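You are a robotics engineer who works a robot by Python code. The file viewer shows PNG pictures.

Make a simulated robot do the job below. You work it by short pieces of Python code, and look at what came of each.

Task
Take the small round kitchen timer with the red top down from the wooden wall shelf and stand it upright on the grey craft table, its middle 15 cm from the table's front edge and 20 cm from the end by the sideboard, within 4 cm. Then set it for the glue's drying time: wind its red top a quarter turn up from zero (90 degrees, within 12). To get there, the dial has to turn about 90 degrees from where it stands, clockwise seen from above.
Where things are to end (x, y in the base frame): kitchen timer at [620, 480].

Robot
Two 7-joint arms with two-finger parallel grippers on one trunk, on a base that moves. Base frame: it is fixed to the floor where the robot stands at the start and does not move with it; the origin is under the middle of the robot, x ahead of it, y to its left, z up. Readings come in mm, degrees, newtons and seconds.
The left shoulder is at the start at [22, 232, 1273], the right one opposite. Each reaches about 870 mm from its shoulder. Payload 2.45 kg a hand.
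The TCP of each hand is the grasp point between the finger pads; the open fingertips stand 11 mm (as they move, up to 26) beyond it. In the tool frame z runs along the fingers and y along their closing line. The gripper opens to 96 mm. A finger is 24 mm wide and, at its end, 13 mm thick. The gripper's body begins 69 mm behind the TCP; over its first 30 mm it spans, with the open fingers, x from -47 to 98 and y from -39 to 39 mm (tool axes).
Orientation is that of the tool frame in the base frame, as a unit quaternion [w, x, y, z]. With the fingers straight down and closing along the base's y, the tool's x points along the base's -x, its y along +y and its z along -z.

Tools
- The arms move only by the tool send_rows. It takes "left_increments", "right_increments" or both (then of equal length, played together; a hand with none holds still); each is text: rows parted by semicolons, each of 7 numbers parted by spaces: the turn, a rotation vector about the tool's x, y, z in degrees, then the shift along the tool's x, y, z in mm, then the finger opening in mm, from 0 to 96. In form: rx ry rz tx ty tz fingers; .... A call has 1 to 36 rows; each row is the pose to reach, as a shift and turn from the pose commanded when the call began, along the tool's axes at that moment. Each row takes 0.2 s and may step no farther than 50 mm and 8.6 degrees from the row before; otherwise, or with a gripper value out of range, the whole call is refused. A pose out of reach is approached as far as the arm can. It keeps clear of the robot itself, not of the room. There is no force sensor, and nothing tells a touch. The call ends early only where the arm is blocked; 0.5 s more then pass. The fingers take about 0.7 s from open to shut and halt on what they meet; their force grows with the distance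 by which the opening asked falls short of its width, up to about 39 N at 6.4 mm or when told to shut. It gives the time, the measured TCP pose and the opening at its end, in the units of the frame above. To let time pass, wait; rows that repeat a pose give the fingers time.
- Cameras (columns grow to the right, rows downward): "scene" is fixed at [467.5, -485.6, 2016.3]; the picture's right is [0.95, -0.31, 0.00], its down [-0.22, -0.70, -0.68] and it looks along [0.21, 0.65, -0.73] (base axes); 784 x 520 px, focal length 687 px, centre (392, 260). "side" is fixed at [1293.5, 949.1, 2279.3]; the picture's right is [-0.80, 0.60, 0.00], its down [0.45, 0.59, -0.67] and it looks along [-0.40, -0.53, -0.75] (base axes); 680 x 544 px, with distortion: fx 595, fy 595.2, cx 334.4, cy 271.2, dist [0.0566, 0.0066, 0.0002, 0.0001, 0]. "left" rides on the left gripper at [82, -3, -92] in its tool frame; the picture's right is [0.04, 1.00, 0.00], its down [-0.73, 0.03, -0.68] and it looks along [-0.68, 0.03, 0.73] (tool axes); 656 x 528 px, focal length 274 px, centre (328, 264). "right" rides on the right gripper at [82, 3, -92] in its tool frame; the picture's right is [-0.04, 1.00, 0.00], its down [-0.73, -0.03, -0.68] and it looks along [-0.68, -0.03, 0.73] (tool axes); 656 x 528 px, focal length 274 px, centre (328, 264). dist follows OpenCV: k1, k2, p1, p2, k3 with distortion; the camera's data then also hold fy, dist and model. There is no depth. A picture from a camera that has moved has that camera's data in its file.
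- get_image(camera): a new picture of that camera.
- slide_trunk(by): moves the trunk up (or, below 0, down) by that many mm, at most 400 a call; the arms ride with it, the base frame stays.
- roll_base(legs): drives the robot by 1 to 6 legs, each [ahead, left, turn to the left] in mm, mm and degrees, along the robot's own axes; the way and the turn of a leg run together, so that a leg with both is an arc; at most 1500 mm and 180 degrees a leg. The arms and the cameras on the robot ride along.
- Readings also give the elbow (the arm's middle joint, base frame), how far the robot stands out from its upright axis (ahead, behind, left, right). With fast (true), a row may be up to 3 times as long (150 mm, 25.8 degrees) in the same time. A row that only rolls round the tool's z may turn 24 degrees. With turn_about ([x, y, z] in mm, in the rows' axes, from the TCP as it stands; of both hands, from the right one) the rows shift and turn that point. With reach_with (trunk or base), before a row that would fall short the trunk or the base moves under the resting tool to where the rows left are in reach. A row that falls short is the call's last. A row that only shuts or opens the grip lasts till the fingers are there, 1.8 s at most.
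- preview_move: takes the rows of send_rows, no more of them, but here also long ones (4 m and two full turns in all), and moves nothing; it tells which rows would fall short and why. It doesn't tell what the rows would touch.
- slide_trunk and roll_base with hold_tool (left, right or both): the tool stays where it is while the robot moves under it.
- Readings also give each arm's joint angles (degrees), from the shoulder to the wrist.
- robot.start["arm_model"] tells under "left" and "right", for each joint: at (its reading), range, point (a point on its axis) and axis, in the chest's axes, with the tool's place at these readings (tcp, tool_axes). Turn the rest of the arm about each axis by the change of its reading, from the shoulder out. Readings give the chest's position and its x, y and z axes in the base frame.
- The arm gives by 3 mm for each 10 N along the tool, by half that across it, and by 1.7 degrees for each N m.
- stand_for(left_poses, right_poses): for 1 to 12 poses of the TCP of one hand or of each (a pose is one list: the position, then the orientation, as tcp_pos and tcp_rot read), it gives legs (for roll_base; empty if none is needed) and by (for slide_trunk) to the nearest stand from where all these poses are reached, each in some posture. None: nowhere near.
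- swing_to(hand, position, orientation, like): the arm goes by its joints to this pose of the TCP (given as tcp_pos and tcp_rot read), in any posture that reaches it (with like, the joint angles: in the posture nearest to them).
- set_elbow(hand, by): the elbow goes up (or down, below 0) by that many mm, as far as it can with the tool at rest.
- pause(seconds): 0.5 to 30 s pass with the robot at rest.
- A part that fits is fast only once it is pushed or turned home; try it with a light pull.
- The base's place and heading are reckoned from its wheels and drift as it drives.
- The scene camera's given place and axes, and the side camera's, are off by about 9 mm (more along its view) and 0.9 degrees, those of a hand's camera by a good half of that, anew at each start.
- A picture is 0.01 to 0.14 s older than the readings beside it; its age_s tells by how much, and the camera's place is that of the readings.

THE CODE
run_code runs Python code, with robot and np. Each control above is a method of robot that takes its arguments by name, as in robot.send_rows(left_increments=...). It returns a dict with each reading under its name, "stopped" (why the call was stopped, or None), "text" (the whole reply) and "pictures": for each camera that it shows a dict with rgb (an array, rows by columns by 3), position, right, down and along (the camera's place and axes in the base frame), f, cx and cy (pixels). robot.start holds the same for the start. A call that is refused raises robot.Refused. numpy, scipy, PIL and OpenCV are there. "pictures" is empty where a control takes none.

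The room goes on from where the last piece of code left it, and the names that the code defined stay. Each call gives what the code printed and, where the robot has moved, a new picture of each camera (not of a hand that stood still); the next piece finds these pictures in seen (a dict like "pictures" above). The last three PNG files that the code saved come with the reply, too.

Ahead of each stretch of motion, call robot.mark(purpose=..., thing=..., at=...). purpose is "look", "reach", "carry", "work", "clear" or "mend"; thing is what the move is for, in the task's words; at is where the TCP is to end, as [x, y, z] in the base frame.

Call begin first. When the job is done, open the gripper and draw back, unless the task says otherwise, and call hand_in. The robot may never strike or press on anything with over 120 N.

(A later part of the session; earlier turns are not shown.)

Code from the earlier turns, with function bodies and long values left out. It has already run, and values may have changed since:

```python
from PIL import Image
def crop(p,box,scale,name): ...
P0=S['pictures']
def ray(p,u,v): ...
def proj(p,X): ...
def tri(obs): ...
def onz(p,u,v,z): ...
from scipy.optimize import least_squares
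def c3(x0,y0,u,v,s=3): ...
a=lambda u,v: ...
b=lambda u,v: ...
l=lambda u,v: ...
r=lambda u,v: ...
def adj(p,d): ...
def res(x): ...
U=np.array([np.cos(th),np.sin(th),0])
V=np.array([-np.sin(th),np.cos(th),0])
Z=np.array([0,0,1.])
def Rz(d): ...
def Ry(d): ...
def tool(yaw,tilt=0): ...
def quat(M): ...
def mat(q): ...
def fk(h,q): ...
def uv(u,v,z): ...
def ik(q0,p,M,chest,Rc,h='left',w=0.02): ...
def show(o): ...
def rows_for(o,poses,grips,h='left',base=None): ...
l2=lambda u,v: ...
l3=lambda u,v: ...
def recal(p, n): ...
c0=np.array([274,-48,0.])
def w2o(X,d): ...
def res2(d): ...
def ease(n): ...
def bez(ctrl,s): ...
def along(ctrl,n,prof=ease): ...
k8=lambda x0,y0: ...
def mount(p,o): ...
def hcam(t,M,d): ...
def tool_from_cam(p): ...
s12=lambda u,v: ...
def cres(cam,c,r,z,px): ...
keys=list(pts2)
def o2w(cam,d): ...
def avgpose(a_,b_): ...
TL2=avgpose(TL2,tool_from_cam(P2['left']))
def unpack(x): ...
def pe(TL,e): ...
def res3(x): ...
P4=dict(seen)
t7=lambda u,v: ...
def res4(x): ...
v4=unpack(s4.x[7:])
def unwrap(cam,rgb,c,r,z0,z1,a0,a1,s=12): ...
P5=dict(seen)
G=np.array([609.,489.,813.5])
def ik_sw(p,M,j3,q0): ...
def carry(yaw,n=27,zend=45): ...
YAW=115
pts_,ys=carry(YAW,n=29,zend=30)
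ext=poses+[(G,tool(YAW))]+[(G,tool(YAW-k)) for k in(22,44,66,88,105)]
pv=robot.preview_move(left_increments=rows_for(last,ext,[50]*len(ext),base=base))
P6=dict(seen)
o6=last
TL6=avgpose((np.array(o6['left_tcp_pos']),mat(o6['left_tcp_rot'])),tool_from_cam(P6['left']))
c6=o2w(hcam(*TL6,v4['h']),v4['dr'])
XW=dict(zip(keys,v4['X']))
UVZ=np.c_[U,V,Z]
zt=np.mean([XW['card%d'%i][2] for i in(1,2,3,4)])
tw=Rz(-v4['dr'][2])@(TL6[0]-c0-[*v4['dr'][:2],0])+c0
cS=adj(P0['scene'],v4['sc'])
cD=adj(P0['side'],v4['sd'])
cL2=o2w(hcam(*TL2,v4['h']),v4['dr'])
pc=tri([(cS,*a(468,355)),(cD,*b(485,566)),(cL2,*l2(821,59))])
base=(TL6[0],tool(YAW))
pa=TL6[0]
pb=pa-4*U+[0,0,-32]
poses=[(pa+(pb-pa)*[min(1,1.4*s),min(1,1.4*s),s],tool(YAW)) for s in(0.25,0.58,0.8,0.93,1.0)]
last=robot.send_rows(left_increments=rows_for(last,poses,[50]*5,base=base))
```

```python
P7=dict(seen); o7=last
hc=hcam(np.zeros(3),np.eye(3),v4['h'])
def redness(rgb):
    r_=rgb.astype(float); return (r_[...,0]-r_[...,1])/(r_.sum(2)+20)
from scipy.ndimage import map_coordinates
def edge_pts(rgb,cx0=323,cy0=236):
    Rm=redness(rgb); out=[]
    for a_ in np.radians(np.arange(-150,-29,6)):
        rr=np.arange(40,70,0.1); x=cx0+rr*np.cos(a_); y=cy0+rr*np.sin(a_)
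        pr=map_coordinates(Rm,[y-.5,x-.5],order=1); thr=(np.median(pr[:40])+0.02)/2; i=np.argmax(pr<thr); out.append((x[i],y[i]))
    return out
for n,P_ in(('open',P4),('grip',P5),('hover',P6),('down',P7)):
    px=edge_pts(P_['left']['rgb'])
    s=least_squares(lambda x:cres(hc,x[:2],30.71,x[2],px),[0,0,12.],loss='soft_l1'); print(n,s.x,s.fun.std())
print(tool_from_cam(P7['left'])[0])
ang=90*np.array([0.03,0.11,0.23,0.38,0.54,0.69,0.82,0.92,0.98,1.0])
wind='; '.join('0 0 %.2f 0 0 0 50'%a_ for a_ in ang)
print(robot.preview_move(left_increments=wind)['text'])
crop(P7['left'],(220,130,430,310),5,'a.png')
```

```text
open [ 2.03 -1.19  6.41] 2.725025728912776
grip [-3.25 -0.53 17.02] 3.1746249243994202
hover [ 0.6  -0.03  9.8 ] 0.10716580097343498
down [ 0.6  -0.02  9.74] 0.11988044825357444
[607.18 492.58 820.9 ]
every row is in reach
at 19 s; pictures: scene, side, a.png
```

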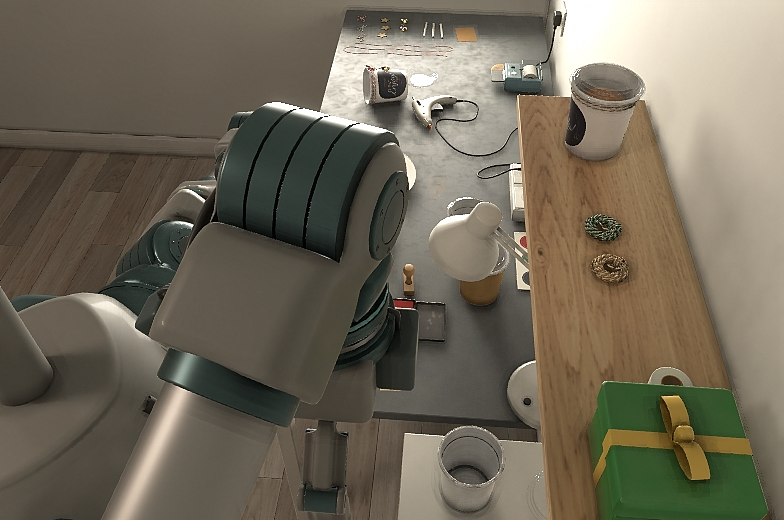

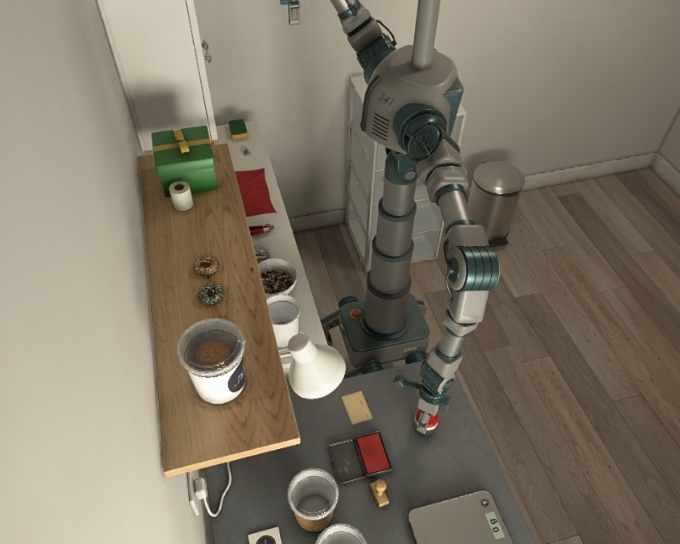

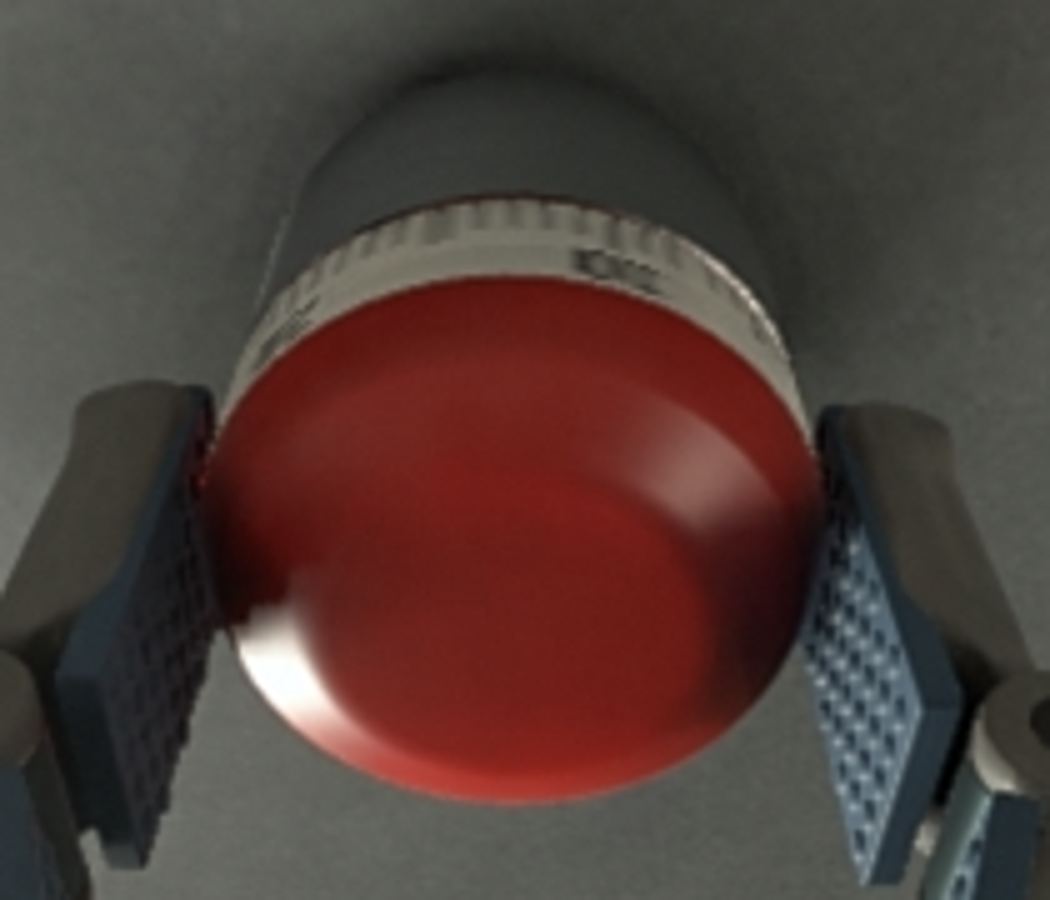

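```python
robot.mark(purpose='work',thing='red top of the kitchen timer',at=[607,492,820])
ang=91*np.array([0.03,0.11,0.23,0.38,0.54,0.69,0.82,0.92,0.98,1.0])
last=robot.send_rows(left_increments='; '.join('0 0 %.2f 0 0 0 50'%a_ for a_ in ang)); show(last)
P8=robot.get_image(camera='left')['pictures']
crop(P8['left'],(220,130,430,310),5,'a.png')
def unwrap_tool(rgb):
    # tool frame flipped so that z is up: azimuth 0 faces the camera, counter-clockwise from above
    F=np.diag([1.,-1,-1]); cam=hcam(np.zeros(3),F,v4['h'])
    return unwrap(cam,rgb,(0.6,0),30.71,-9.8-15.3-20,-9.8+3,-70,70)
Image.fromarray(np.vstack([unwrap_tool(P7['left']['rgb']),unwrap_tool(P8['left']['rgb'])])).save('b.png')
```

```text
time: 21.7
left_tcp_pos: [607.2, 491.7, 819.7]
left_tcp_rot: [0.004, -0.21, 0.978, 0.002]
left_grip_width: 62.0
left_joint angles: [32.2, 85.0, -110.8, 81.0, -68.9, 11.9, -153.3]
left_elbow: [523.5, 464.8, 1330.8]
right_tcp_pos: [513.2, -252.2, 1612.2]
right_tcp_rot: [0.0, 0.191, 0.982, 0.001]
right_grip_width: 96.2
right_joint angles: [147.4, 25.6, -90.0, 84.5, -36.8, 115.6, -108.0]
right_elbow: [321.1, -449.6, 1660.0]
left joints allow a turn about the tool's z of: [20.0, -350.0]
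trunk travel left (down, up): [-558.0, 8.0]
robot x, y, heading: [274.3, -48.3, -22.0]
stands out: [346.0, 307.0, 674.0, 420.0]
chest position: [274.8, -51.1, 1388.1]
chest axes: [[0.9274, -0.374, -0.001], [0.374, 0.9274, 0.0004], [0.0008, -0.0007, 1.0]]
at 22 s; pictures: scene, left, side, a.png, b.png
```

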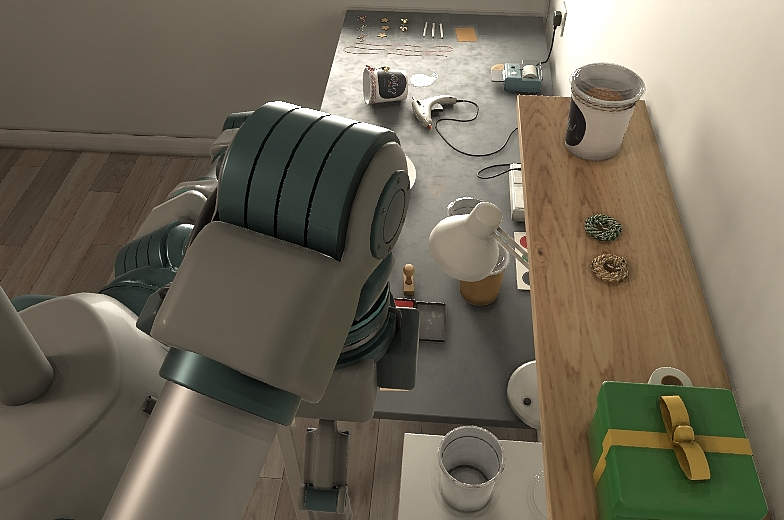

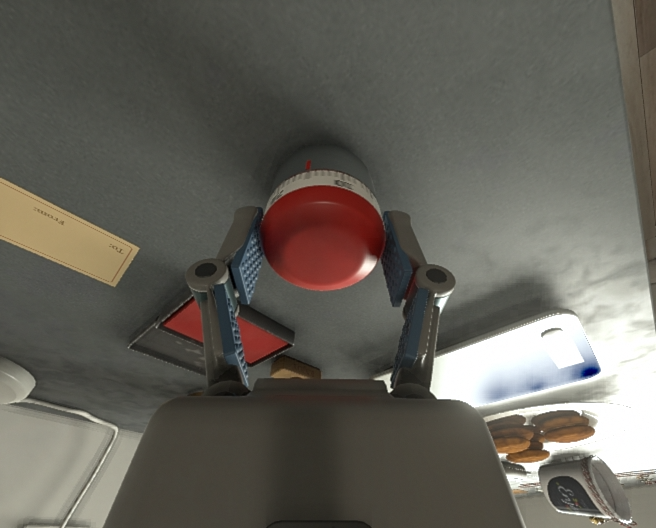

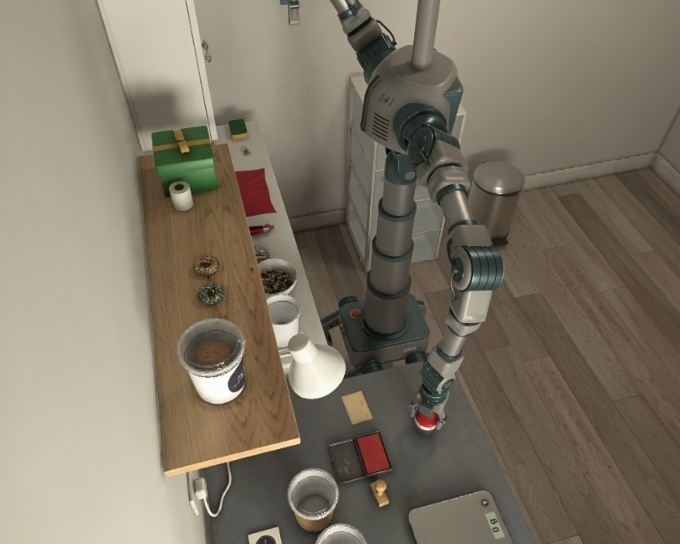

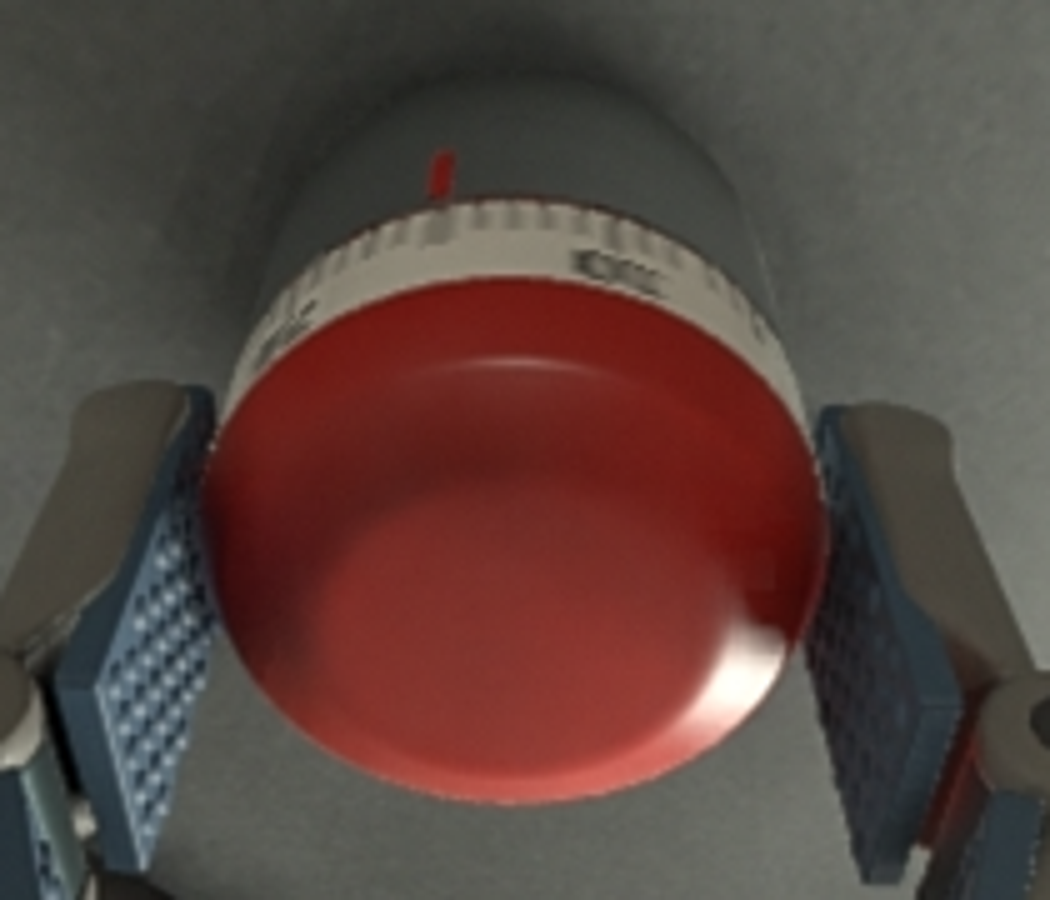

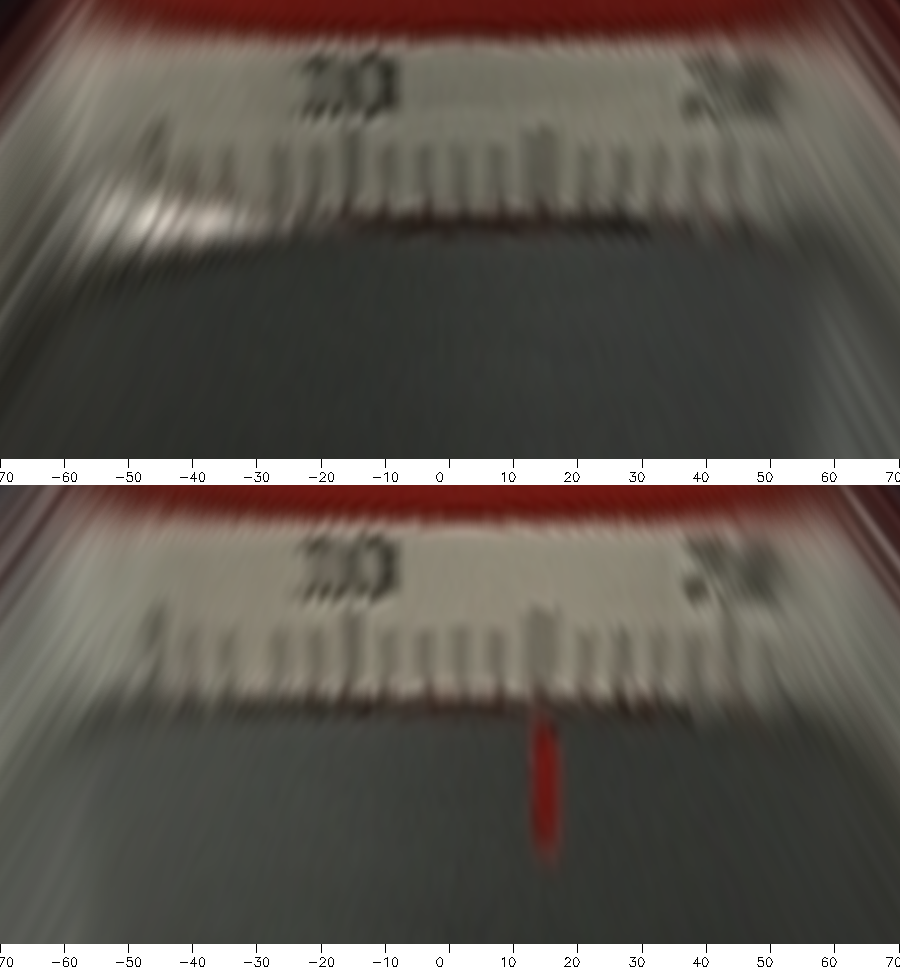

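```python
robot.mark(purpose='clear',thing='kitchen timer',at=[607,492,945])
rows=['0 0 0 0 0 -5.5 50','0 0 0 0 0 -5.5 88']+['0 0 0 0 0 %.1f 96'%z for z in(-15,-38,-70,-102,-123,-131)]
last=robot.send_rows(left_increments='; '.join(rows)); show(last)
P9=robot.get_image(camera='left')['pictures']; o9=last
crop(P9['left'],(265,80,395,210),8,'a.png')
```

```text
time: 24.5
left_tcp_pos: [606.9, 490.6, 940.8]
left_tcp_rot: [0.003, -0.207, 0.978, 0.0]
left_grip_width: 96.1
left_joint angles: [36.4, 105.8, -102.2, 101.5, -85.4, 24.3, -142.9]
left_elbow: [464.0, 487.2, 1438.5]
right_tcp_pos: [512.5, -250.3, 1612.5]
right_tcp_rot: [-0.001, 0.191, 0.982, 0.001]
right_grip_width: 96.2
right_joint angles: [147.3, 25.9, -90.0, 84.7, -36.8, 115.7, -108.1]
right_elbow: [318.7, -451.1, 1657.2]
left joints allow a turn about the tool's z of: [30.0, -320.0]
trunk travel left (down, up): [-558.0, 8.0]
robot x, y, heading: [274.3, -48.3, -22.0]
stands out: [346.0, 308.0, 679.0, 418.0]
chest position: [277.5, -47.1, 1388.5]
chest axes: [[0.9274, -0.374, -0.0013], [0.374, 0.9274, -0.0027], [0.0022, 0.002, 1.0]]
at 25 s; pictures: scene, left, side, a.png
```

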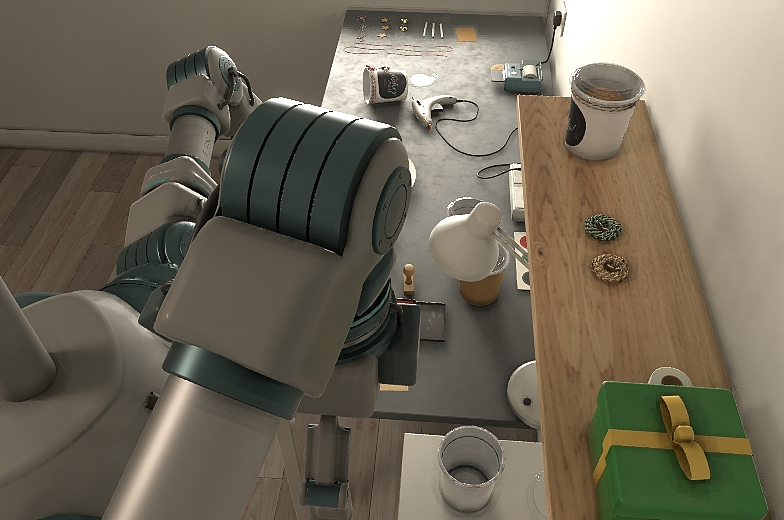

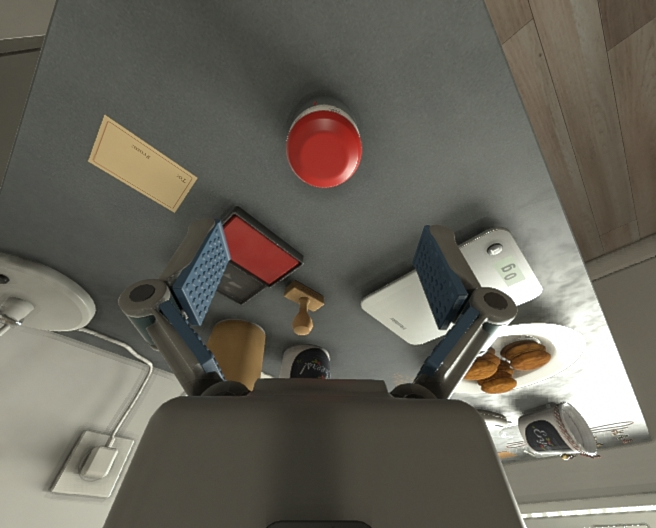

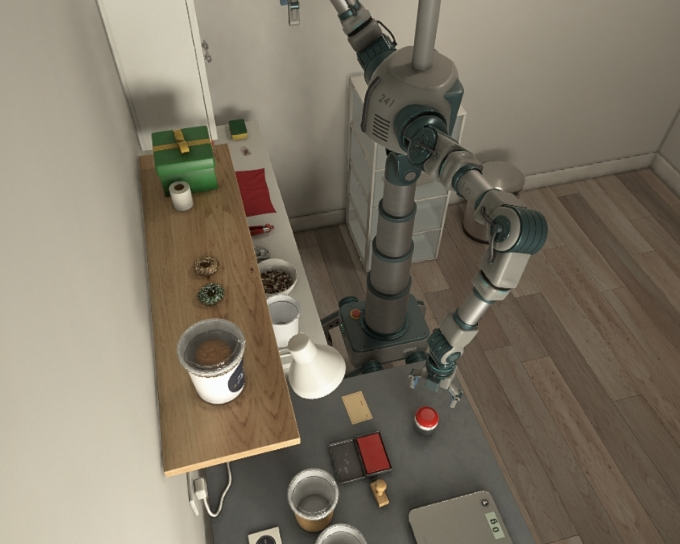

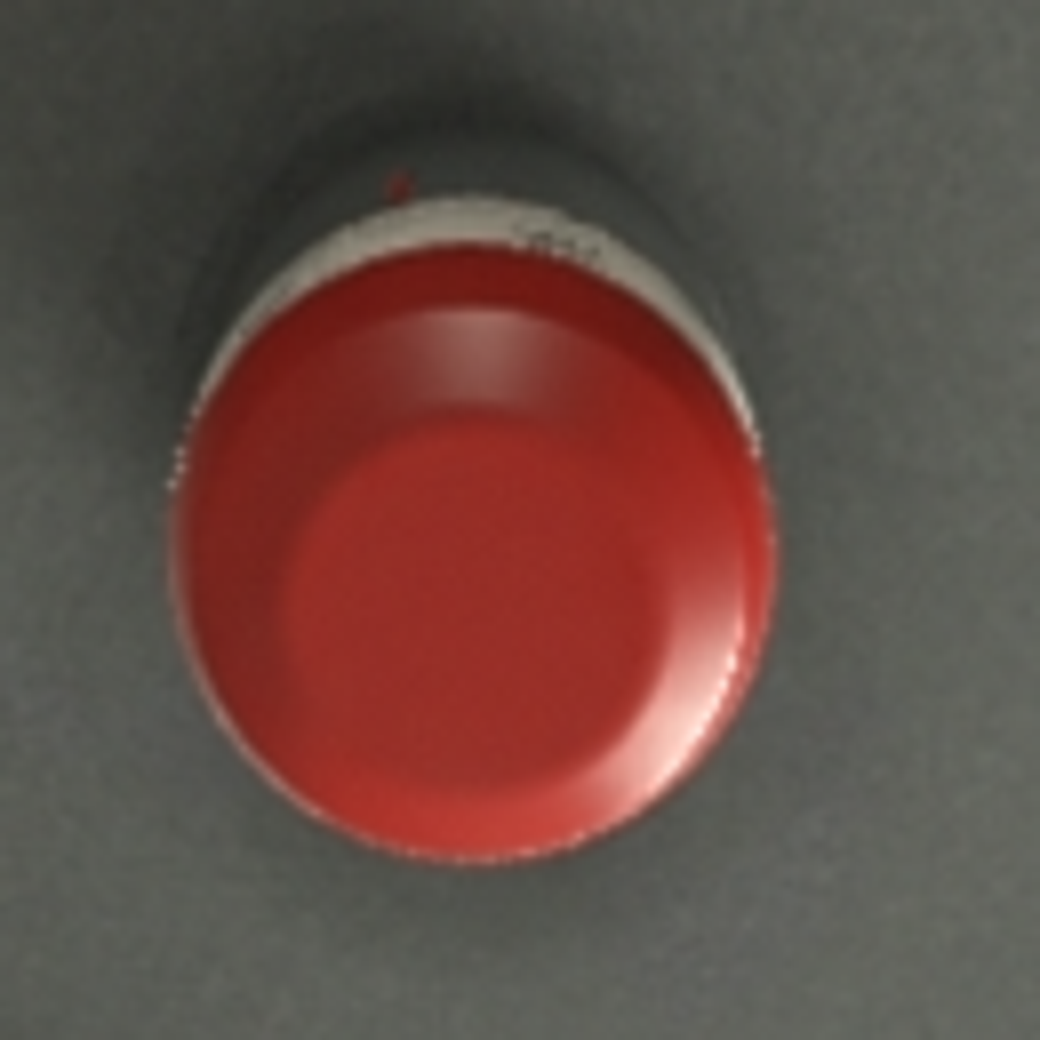

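```python
TL9=avgpose((np.array(o9['left_tcp_pos']),mat(o9['left_tcp_rot'])),tool_from_cam(P9['left']))
c9=hcam(*TL9,v4['h']); z0=757.5
k=k8(265,80)
px=[k(*x) for x in[(200,420),(260,330),(350,268),(470,241),(590,268),(680,333),(745,430)]]
s=least_squares(lambda x:cres(c9,x[:2],30.71,x[2],px),[607,492,810.]); print(s.x); C=s.x
def dist(p1,p2):
    A,B=onz(c9,*p1,z0)[:2],onz(c9,*p2,z0)[:2]; d=(B-A)/np.linalg.norm(B-A); e=C[:2]-A; return abs(d[0]*e[1]-d[1]*e[0])
print('front edge',dist((484,0),(584,260)),'end',dist((53,0),(0,188)))
print('side camera',onz(cD,427,416,812))
for n,px_ in(('pointer',k(400,188)),('10',k(562,247))):
    o_,d_=ray(c9,*px_); A=d_[:2]@d_[:2]; B=2*d_[:2]@(o_[:2]-C[:2]); Cc=(o_[:2]-C[:2])@(o_[:2]-C[:2])-31**2
    t=(-B-np.sqrt(B*B-4*A*Cc))/(2*A); X=o_+t*d_; print(n,np.degrees(np.arctan2(X[1]-C[1],X[0]-C[0])),X[2])
```

```text
[609.08 491.23 805.34]
front edge 148.60817810881585 end 201.72148039341963
side camera [620.2 484.9 812. ]
pointer -140.4358982853806 783.266688133335
10 -170.7095283641995 802.9976872104726
at 25 s; pictures: none, as the robot has not moved
```

Request:
hand_in()

```text
Handed in.
```

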